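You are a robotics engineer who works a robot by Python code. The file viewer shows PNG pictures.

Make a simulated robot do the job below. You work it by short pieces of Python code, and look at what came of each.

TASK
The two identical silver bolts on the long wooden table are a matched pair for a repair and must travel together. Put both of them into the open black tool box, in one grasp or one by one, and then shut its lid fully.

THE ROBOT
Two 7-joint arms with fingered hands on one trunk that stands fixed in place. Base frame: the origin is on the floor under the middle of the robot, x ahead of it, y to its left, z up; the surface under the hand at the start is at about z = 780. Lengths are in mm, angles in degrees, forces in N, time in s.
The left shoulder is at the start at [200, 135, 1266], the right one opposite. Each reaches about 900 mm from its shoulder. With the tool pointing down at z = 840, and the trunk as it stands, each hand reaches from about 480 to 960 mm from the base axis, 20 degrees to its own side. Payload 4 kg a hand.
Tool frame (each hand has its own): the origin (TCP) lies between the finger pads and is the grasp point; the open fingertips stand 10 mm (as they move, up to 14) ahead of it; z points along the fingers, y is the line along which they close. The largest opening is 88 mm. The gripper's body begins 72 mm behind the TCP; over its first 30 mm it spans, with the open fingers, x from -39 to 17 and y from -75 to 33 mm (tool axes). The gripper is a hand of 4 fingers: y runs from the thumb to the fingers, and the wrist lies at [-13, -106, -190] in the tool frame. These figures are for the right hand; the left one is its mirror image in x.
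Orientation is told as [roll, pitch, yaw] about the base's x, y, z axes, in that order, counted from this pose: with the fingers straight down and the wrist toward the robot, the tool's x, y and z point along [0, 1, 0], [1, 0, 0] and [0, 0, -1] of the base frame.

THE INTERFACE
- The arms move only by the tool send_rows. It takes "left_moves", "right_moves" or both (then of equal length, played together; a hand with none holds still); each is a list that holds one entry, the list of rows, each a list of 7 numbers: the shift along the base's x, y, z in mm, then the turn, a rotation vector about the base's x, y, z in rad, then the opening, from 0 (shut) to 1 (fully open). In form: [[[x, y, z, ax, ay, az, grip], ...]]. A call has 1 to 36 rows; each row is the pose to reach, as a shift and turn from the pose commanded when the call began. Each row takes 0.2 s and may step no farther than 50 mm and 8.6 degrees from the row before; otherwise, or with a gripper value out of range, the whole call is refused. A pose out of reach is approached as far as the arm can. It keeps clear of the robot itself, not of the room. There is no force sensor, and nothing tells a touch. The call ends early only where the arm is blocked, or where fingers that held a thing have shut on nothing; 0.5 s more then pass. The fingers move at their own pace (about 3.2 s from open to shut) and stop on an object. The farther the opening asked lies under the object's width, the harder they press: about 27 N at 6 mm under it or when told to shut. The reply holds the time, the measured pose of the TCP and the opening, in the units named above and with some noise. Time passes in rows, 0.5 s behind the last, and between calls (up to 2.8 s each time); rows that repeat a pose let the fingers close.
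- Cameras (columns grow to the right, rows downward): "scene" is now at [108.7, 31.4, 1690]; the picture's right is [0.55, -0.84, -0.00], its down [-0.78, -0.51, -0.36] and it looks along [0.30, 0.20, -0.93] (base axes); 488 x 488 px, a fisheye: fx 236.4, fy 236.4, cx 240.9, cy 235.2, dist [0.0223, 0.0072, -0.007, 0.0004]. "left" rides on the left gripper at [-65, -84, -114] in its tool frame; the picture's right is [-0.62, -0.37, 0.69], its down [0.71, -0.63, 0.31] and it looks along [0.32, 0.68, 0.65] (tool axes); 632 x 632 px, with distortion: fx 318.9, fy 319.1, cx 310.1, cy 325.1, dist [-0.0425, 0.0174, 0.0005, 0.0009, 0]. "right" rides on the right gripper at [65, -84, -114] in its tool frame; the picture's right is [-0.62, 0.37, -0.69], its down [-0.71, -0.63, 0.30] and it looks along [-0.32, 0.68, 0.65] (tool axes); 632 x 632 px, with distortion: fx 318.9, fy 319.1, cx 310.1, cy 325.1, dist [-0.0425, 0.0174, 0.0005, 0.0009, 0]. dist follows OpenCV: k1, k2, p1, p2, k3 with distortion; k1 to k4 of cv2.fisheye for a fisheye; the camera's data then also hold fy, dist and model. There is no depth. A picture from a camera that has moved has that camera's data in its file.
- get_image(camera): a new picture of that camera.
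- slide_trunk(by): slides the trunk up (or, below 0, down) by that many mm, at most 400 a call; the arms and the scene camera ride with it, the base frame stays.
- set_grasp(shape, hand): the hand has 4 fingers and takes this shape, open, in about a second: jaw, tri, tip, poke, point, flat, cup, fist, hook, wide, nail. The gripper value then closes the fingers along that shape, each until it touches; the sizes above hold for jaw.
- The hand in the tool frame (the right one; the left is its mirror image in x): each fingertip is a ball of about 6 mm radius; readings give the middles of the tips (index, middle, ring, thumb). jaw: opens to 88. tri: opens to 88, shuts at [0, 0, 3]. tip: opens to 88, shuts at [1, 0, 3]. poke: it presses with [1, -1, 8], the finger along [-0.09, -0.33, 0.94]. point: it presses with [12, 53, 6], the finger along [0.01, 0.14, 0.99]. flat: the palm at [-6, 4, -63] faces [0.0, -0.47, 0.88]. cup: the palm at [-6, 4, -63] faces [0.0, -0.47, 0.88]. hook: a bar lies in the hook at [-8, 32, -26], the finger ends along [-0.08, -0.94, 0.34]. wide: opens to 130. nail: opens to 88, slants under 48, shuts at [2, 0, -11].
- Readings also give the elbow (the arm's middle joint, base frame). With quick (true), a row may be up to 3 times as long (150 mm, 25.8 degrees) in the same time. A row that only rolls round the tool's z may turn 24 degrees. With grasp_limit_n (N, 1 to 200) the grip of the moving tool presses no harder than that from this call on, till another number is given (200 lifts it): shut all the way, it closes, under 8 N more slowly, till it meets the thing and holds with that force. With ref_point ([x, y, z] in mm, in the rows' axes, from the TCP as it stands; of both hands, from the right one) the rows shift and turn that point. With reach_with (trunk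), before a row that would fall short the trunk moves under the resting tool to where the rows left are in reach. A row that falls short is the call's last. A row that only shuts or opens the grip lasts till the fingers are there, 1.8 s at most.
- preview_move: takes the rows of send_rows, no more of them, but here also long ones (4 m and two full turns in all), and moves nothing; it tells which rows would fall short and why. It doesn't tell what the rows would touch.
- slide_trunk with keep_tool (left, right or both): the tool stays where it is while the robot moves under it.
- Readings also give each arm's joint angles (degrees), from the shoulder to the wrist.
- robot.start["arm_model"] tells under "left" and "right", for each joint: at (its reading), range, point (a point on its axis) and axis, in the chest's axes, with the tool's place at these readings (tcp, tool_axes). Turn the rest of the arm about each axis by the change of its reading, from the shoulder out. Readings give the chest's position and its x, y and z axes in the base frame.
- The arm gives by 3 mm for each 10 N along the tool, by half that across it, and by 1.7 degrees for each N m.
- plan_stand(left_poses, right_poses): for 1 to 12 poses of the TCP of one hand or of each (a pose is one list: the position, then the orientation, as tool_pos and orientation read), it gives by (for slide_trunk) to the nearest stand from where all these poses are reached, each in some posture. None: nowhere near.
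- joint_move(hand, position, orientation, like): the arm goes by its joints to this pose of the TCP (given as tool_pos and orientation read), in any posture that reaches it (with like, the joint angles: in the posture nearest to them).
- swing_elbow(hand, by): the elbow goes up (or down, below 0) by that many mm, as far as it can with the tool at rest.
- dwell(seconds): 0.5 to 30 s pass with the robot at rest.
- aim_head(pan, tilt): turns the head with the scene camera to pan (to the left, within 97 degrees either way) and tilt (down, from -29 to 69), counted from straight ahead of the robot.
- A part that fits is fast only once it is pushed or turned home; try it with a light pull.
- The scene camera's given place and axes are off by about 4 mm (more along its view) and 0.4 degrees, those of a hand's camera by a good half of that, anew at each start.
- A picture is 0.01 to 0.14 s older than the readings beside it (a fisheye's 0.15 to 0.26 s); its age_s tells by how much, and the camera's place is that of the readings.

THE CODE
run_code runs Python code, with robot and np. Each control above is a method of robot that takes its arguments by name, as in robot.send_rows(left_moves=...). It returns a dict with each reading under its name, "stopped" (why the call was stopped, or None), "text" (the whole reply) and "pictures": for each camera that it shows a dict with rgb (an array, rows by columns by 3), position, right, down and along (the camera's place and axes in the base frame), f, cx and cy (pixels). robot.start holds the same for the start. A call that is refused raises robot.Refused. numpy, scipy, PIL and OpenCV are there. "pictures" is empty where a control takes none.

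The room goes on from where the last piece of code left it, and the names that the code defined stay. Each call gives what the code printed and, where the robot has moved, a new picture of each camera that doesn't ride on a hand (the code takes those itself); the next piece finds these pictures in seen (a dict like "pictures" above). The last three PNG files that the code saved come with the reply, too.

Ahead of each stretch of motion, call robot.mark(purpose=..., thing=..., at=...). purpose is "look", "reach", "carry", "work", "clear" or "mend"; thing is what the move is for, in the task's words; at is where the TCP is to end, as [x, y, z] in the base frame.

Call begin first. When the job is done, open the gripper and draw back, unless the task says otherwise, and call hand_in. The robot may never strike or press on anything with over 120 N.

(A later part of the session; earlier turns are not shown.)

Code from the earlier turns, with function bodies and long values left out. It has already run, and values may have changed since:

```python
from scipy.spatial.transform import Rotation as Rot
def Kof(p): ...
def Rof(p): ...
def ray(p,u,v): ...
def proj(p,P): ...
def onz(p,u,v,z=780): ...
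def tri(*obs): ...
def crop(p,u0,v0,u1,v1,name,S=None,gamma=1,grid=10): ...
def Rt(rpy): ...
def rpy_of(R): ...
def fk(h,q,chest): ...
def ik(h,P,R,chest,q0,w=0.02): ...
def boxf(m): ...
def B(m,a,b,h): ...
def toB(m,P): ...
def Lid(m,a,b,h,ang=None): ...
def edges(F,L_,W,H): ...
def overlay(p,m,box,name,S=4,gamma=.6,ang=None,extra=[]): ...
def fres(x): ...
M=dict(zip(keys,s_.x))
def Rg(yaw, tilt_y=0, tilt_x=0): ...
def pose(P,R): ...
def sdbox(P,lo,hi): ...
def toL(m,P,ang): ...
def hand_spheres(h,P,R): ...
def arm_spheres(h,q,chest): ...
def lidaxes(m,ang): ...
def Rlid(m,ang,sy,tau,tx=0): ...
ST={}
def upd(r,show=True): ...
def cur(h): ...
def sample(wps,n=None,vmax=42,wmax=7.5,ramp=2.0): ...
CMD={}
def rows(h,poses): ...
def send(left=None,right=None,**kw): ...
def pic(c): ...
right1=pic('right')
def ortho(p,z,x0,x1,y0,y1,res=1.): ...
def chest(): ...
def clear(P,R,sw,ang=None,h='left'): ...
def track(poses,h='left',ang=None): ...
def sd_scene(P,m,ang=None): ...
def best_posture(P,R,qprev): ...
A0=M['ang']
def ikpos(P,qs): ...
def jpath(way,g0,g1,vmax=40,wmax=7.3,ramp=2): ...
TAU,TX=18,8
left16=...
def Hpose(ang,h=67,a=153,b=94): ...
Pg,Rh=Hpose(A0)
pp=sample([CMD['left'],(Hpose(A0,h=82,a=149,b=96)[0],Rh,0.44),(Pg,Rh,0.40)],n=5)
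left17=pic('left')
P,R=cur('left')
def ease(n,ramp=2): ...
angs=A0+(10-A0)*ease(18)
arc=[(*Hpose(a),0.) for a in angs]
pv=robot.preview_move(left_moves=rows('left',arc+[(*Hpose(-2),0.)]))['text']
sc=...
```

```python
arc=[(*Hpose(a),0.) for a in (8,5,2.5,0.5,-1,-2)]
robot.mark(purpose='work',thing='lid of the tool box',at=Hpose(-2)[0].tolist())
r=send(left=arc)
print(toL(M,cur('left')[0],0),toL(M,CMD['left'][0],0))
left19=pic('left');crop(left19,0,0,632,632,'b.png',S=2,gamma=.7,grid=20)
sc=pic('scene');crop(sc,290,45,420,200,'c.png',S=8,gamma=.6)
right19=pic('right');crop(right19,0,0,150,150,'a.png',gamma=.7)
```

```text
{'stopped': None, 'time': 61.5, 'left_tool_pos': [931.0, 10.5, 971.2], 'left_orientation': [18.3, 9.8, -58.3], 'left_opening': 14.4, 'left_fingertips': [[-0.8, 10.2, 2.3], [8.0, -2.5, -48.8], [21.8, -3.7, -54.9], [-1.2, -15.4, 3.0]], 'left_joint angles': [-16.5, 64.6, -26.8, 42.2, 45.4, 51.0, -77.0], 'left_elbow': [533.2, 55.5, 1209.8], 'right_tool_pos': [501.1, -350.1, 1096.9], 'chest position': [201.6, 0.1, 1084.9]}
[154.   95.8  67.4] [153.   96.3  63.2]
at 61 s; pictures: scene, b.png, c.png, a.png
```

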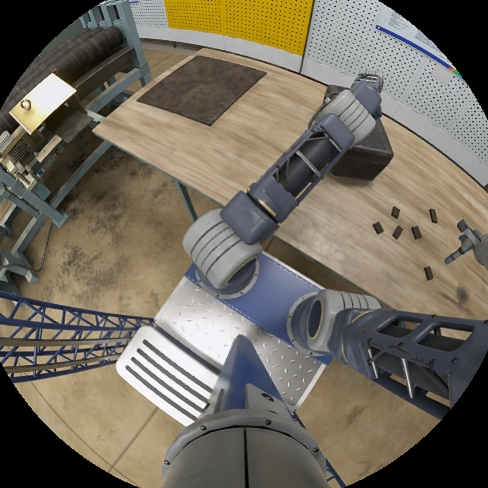

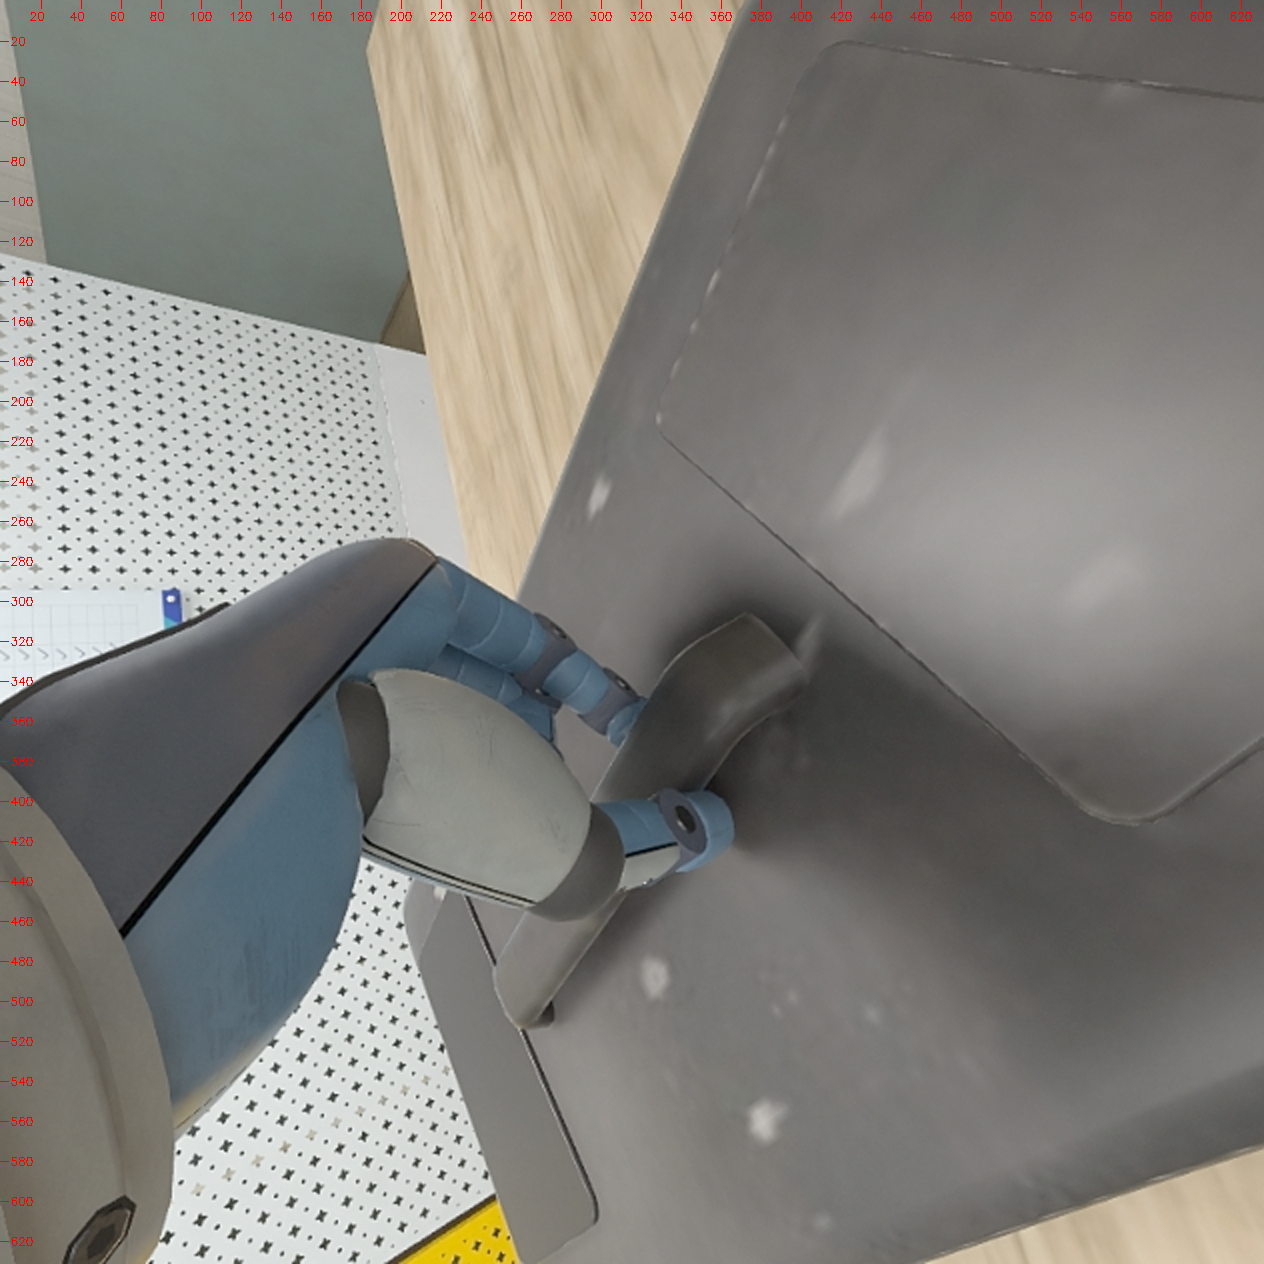

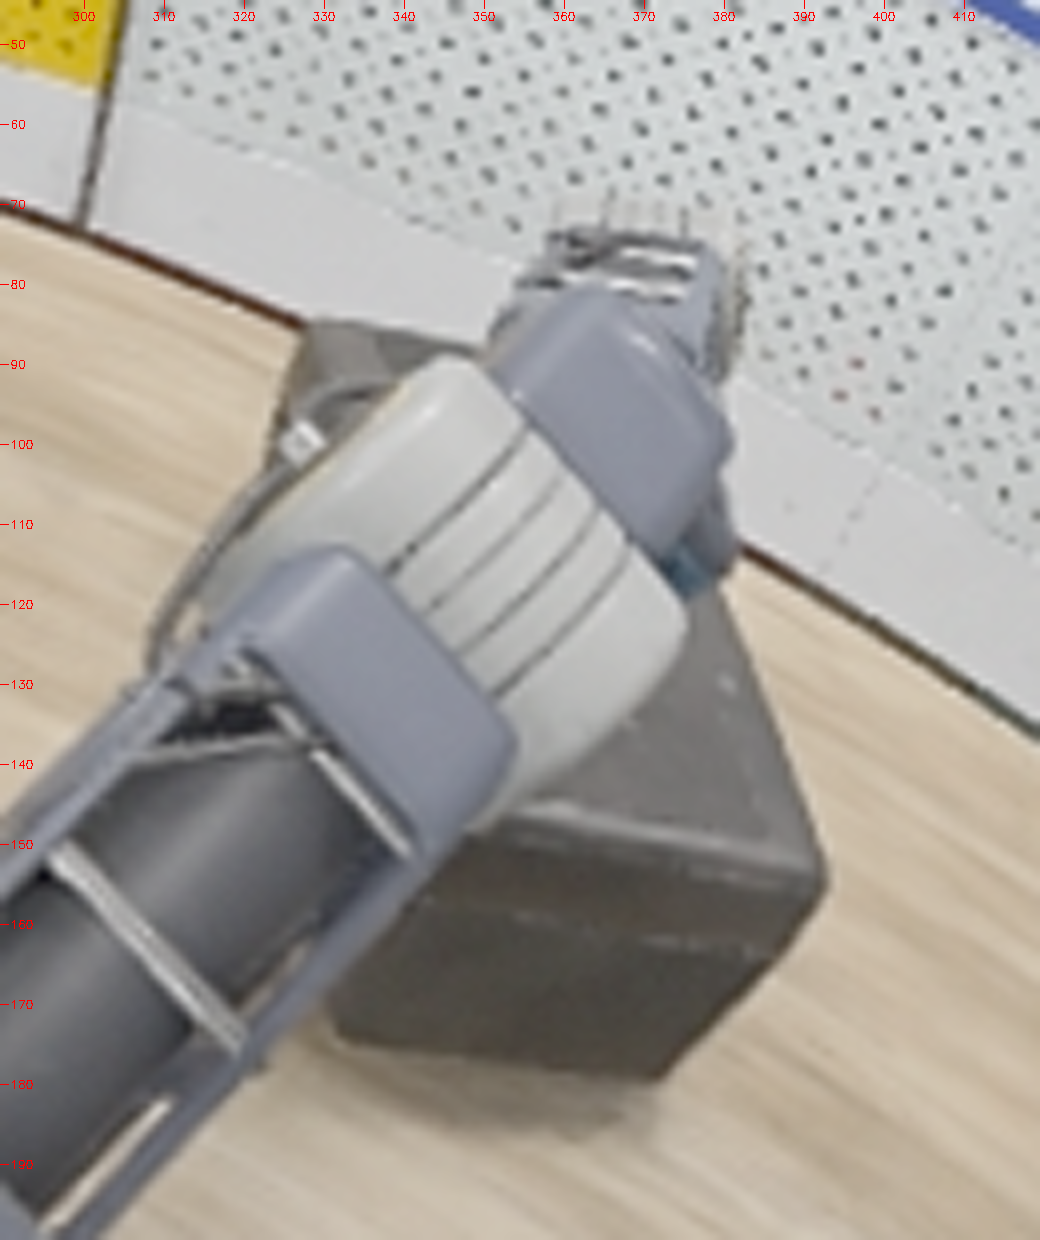

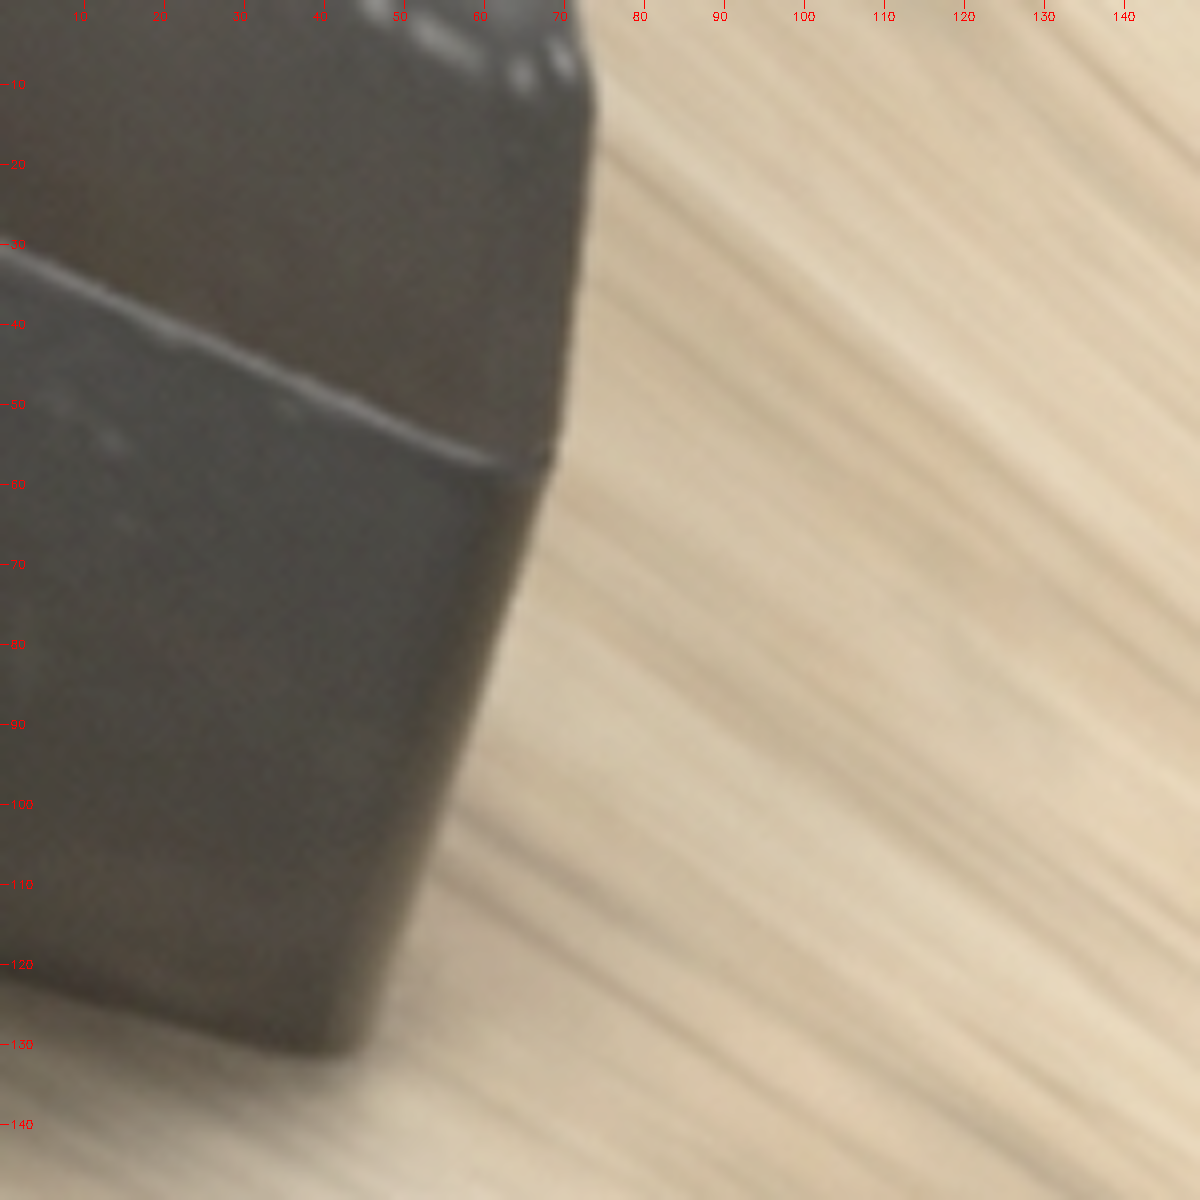

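```python
Pc,Rc=Hpose(-0.3);Rc=CMD['left'][1]
E=np.array([730,170,1090.])
robot.mark(purpose='clear',thing='lid of the tool box',at=E.tolist())
pp=[(Pc,Rc,0.42)]+sample([(Pc,Rc,0.42),(Pc+[-22,-2,45],Rc,0.7),(E,Rg(-35,10,5),1.)],vmax=35,ramp=2)
r=send(left=pp)
left20=pic('left');crop(left20,0,0,632,632,'b.png',S=2,gamma=.7,grid=50)
sc=pic('scene');crop(sc,60,20,470,310,'c.png',S=3,gamma=.8,grid=50)
right20=pic('right');crop(right20,0,0,300,420,'a.png',gamma=.7,S=3,grid=20)
```

```text
{'stopped': None, 'time': 64.2, 'left_tool_pos': [730.8, 170.6, 1090.5], 'left_orientation': [10.0, 4.9, -34.3], 'left_opening': 77.8, 'left_fingertips': [[0.5, 44.8, 2.5], [6.8, -3.6, -40.3], [21.7, -6.0, -46.7], [-0.3, -49.9, 1.1]], 'left_joint angles': [-19.1, 22.3, -36.0, 100.5, 48.4, 40.8, -81.7], 'left_elbow': [360.9, 101.5, 1407.9], 'right_tool_pos': [501.1, -350.0, 1097.1], 'chest position': [201.6, 0.1, 1084.9]}
at 66 s; pictures: scene, b.png, c.png, a.png
```

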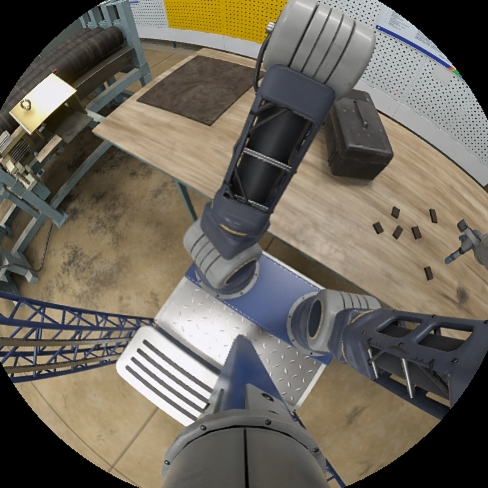

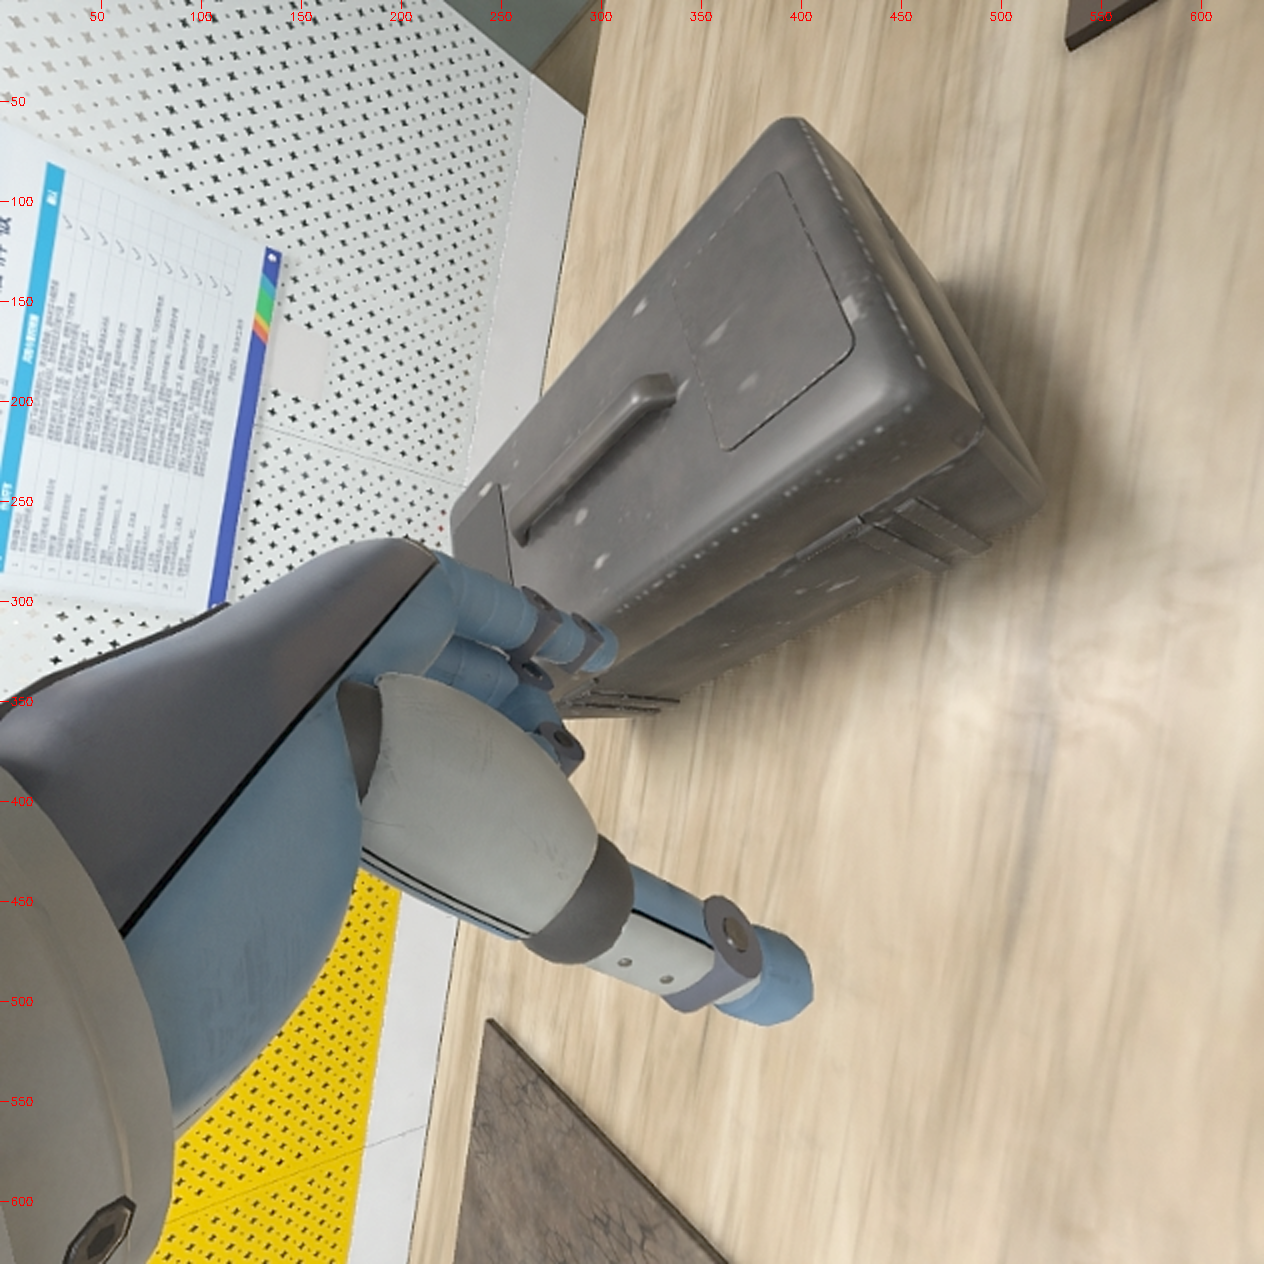

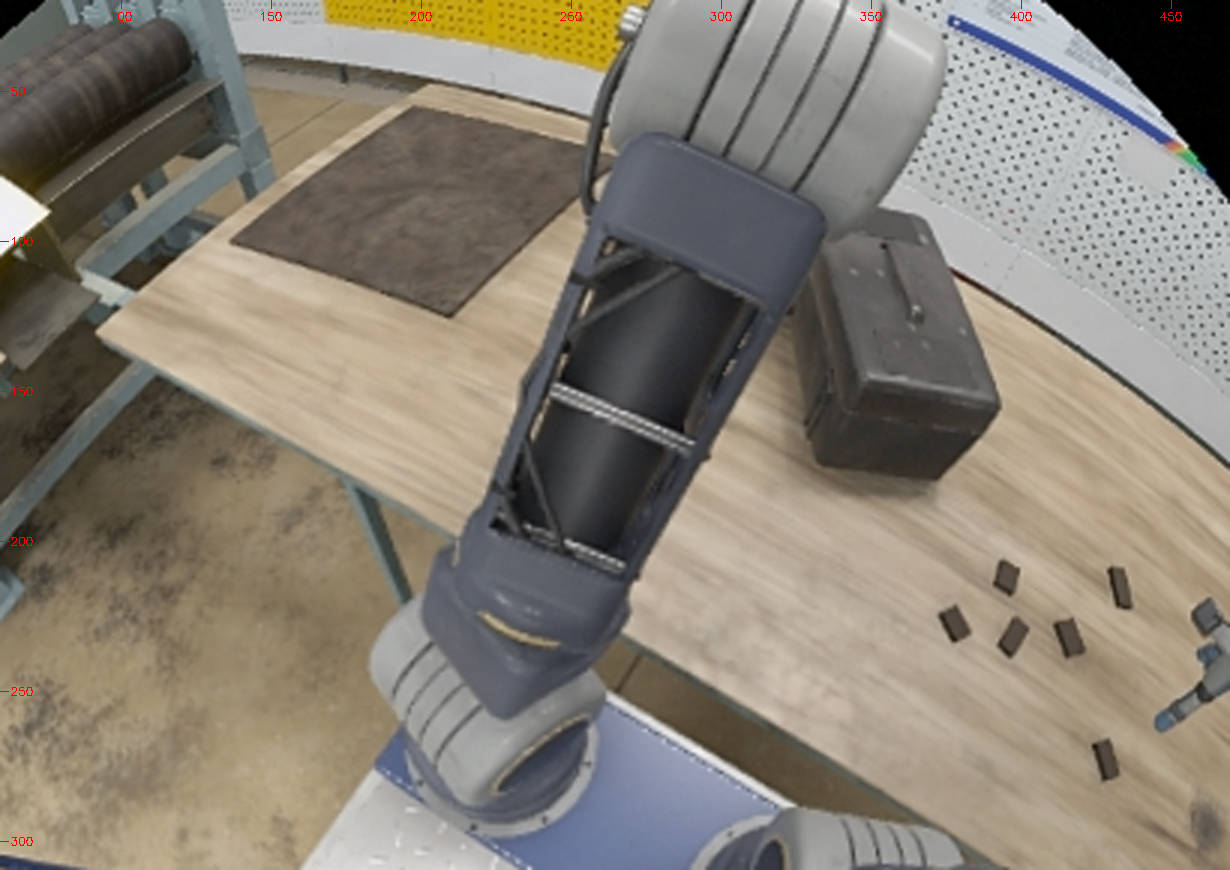

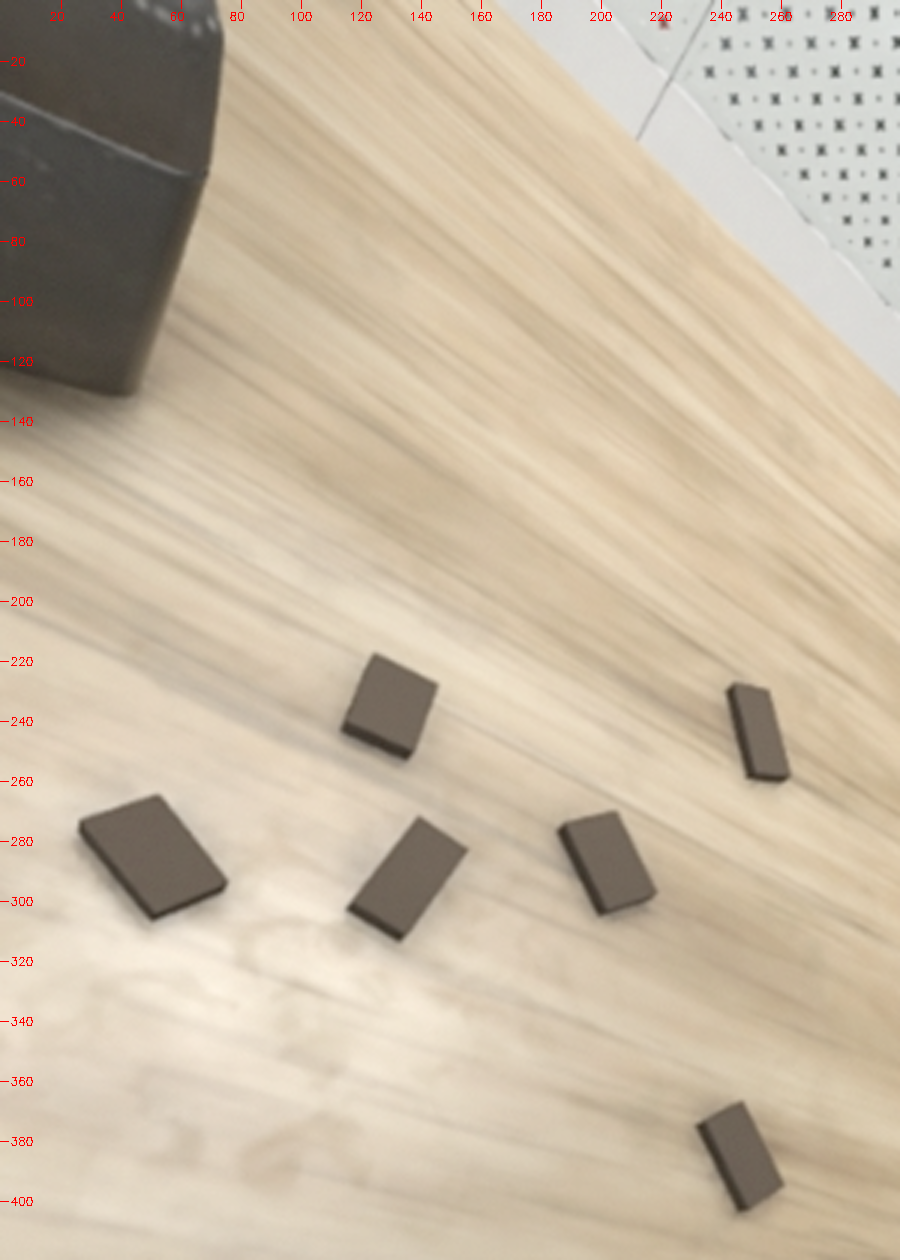

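Request:
hand_in()

```text
Handed in.
```

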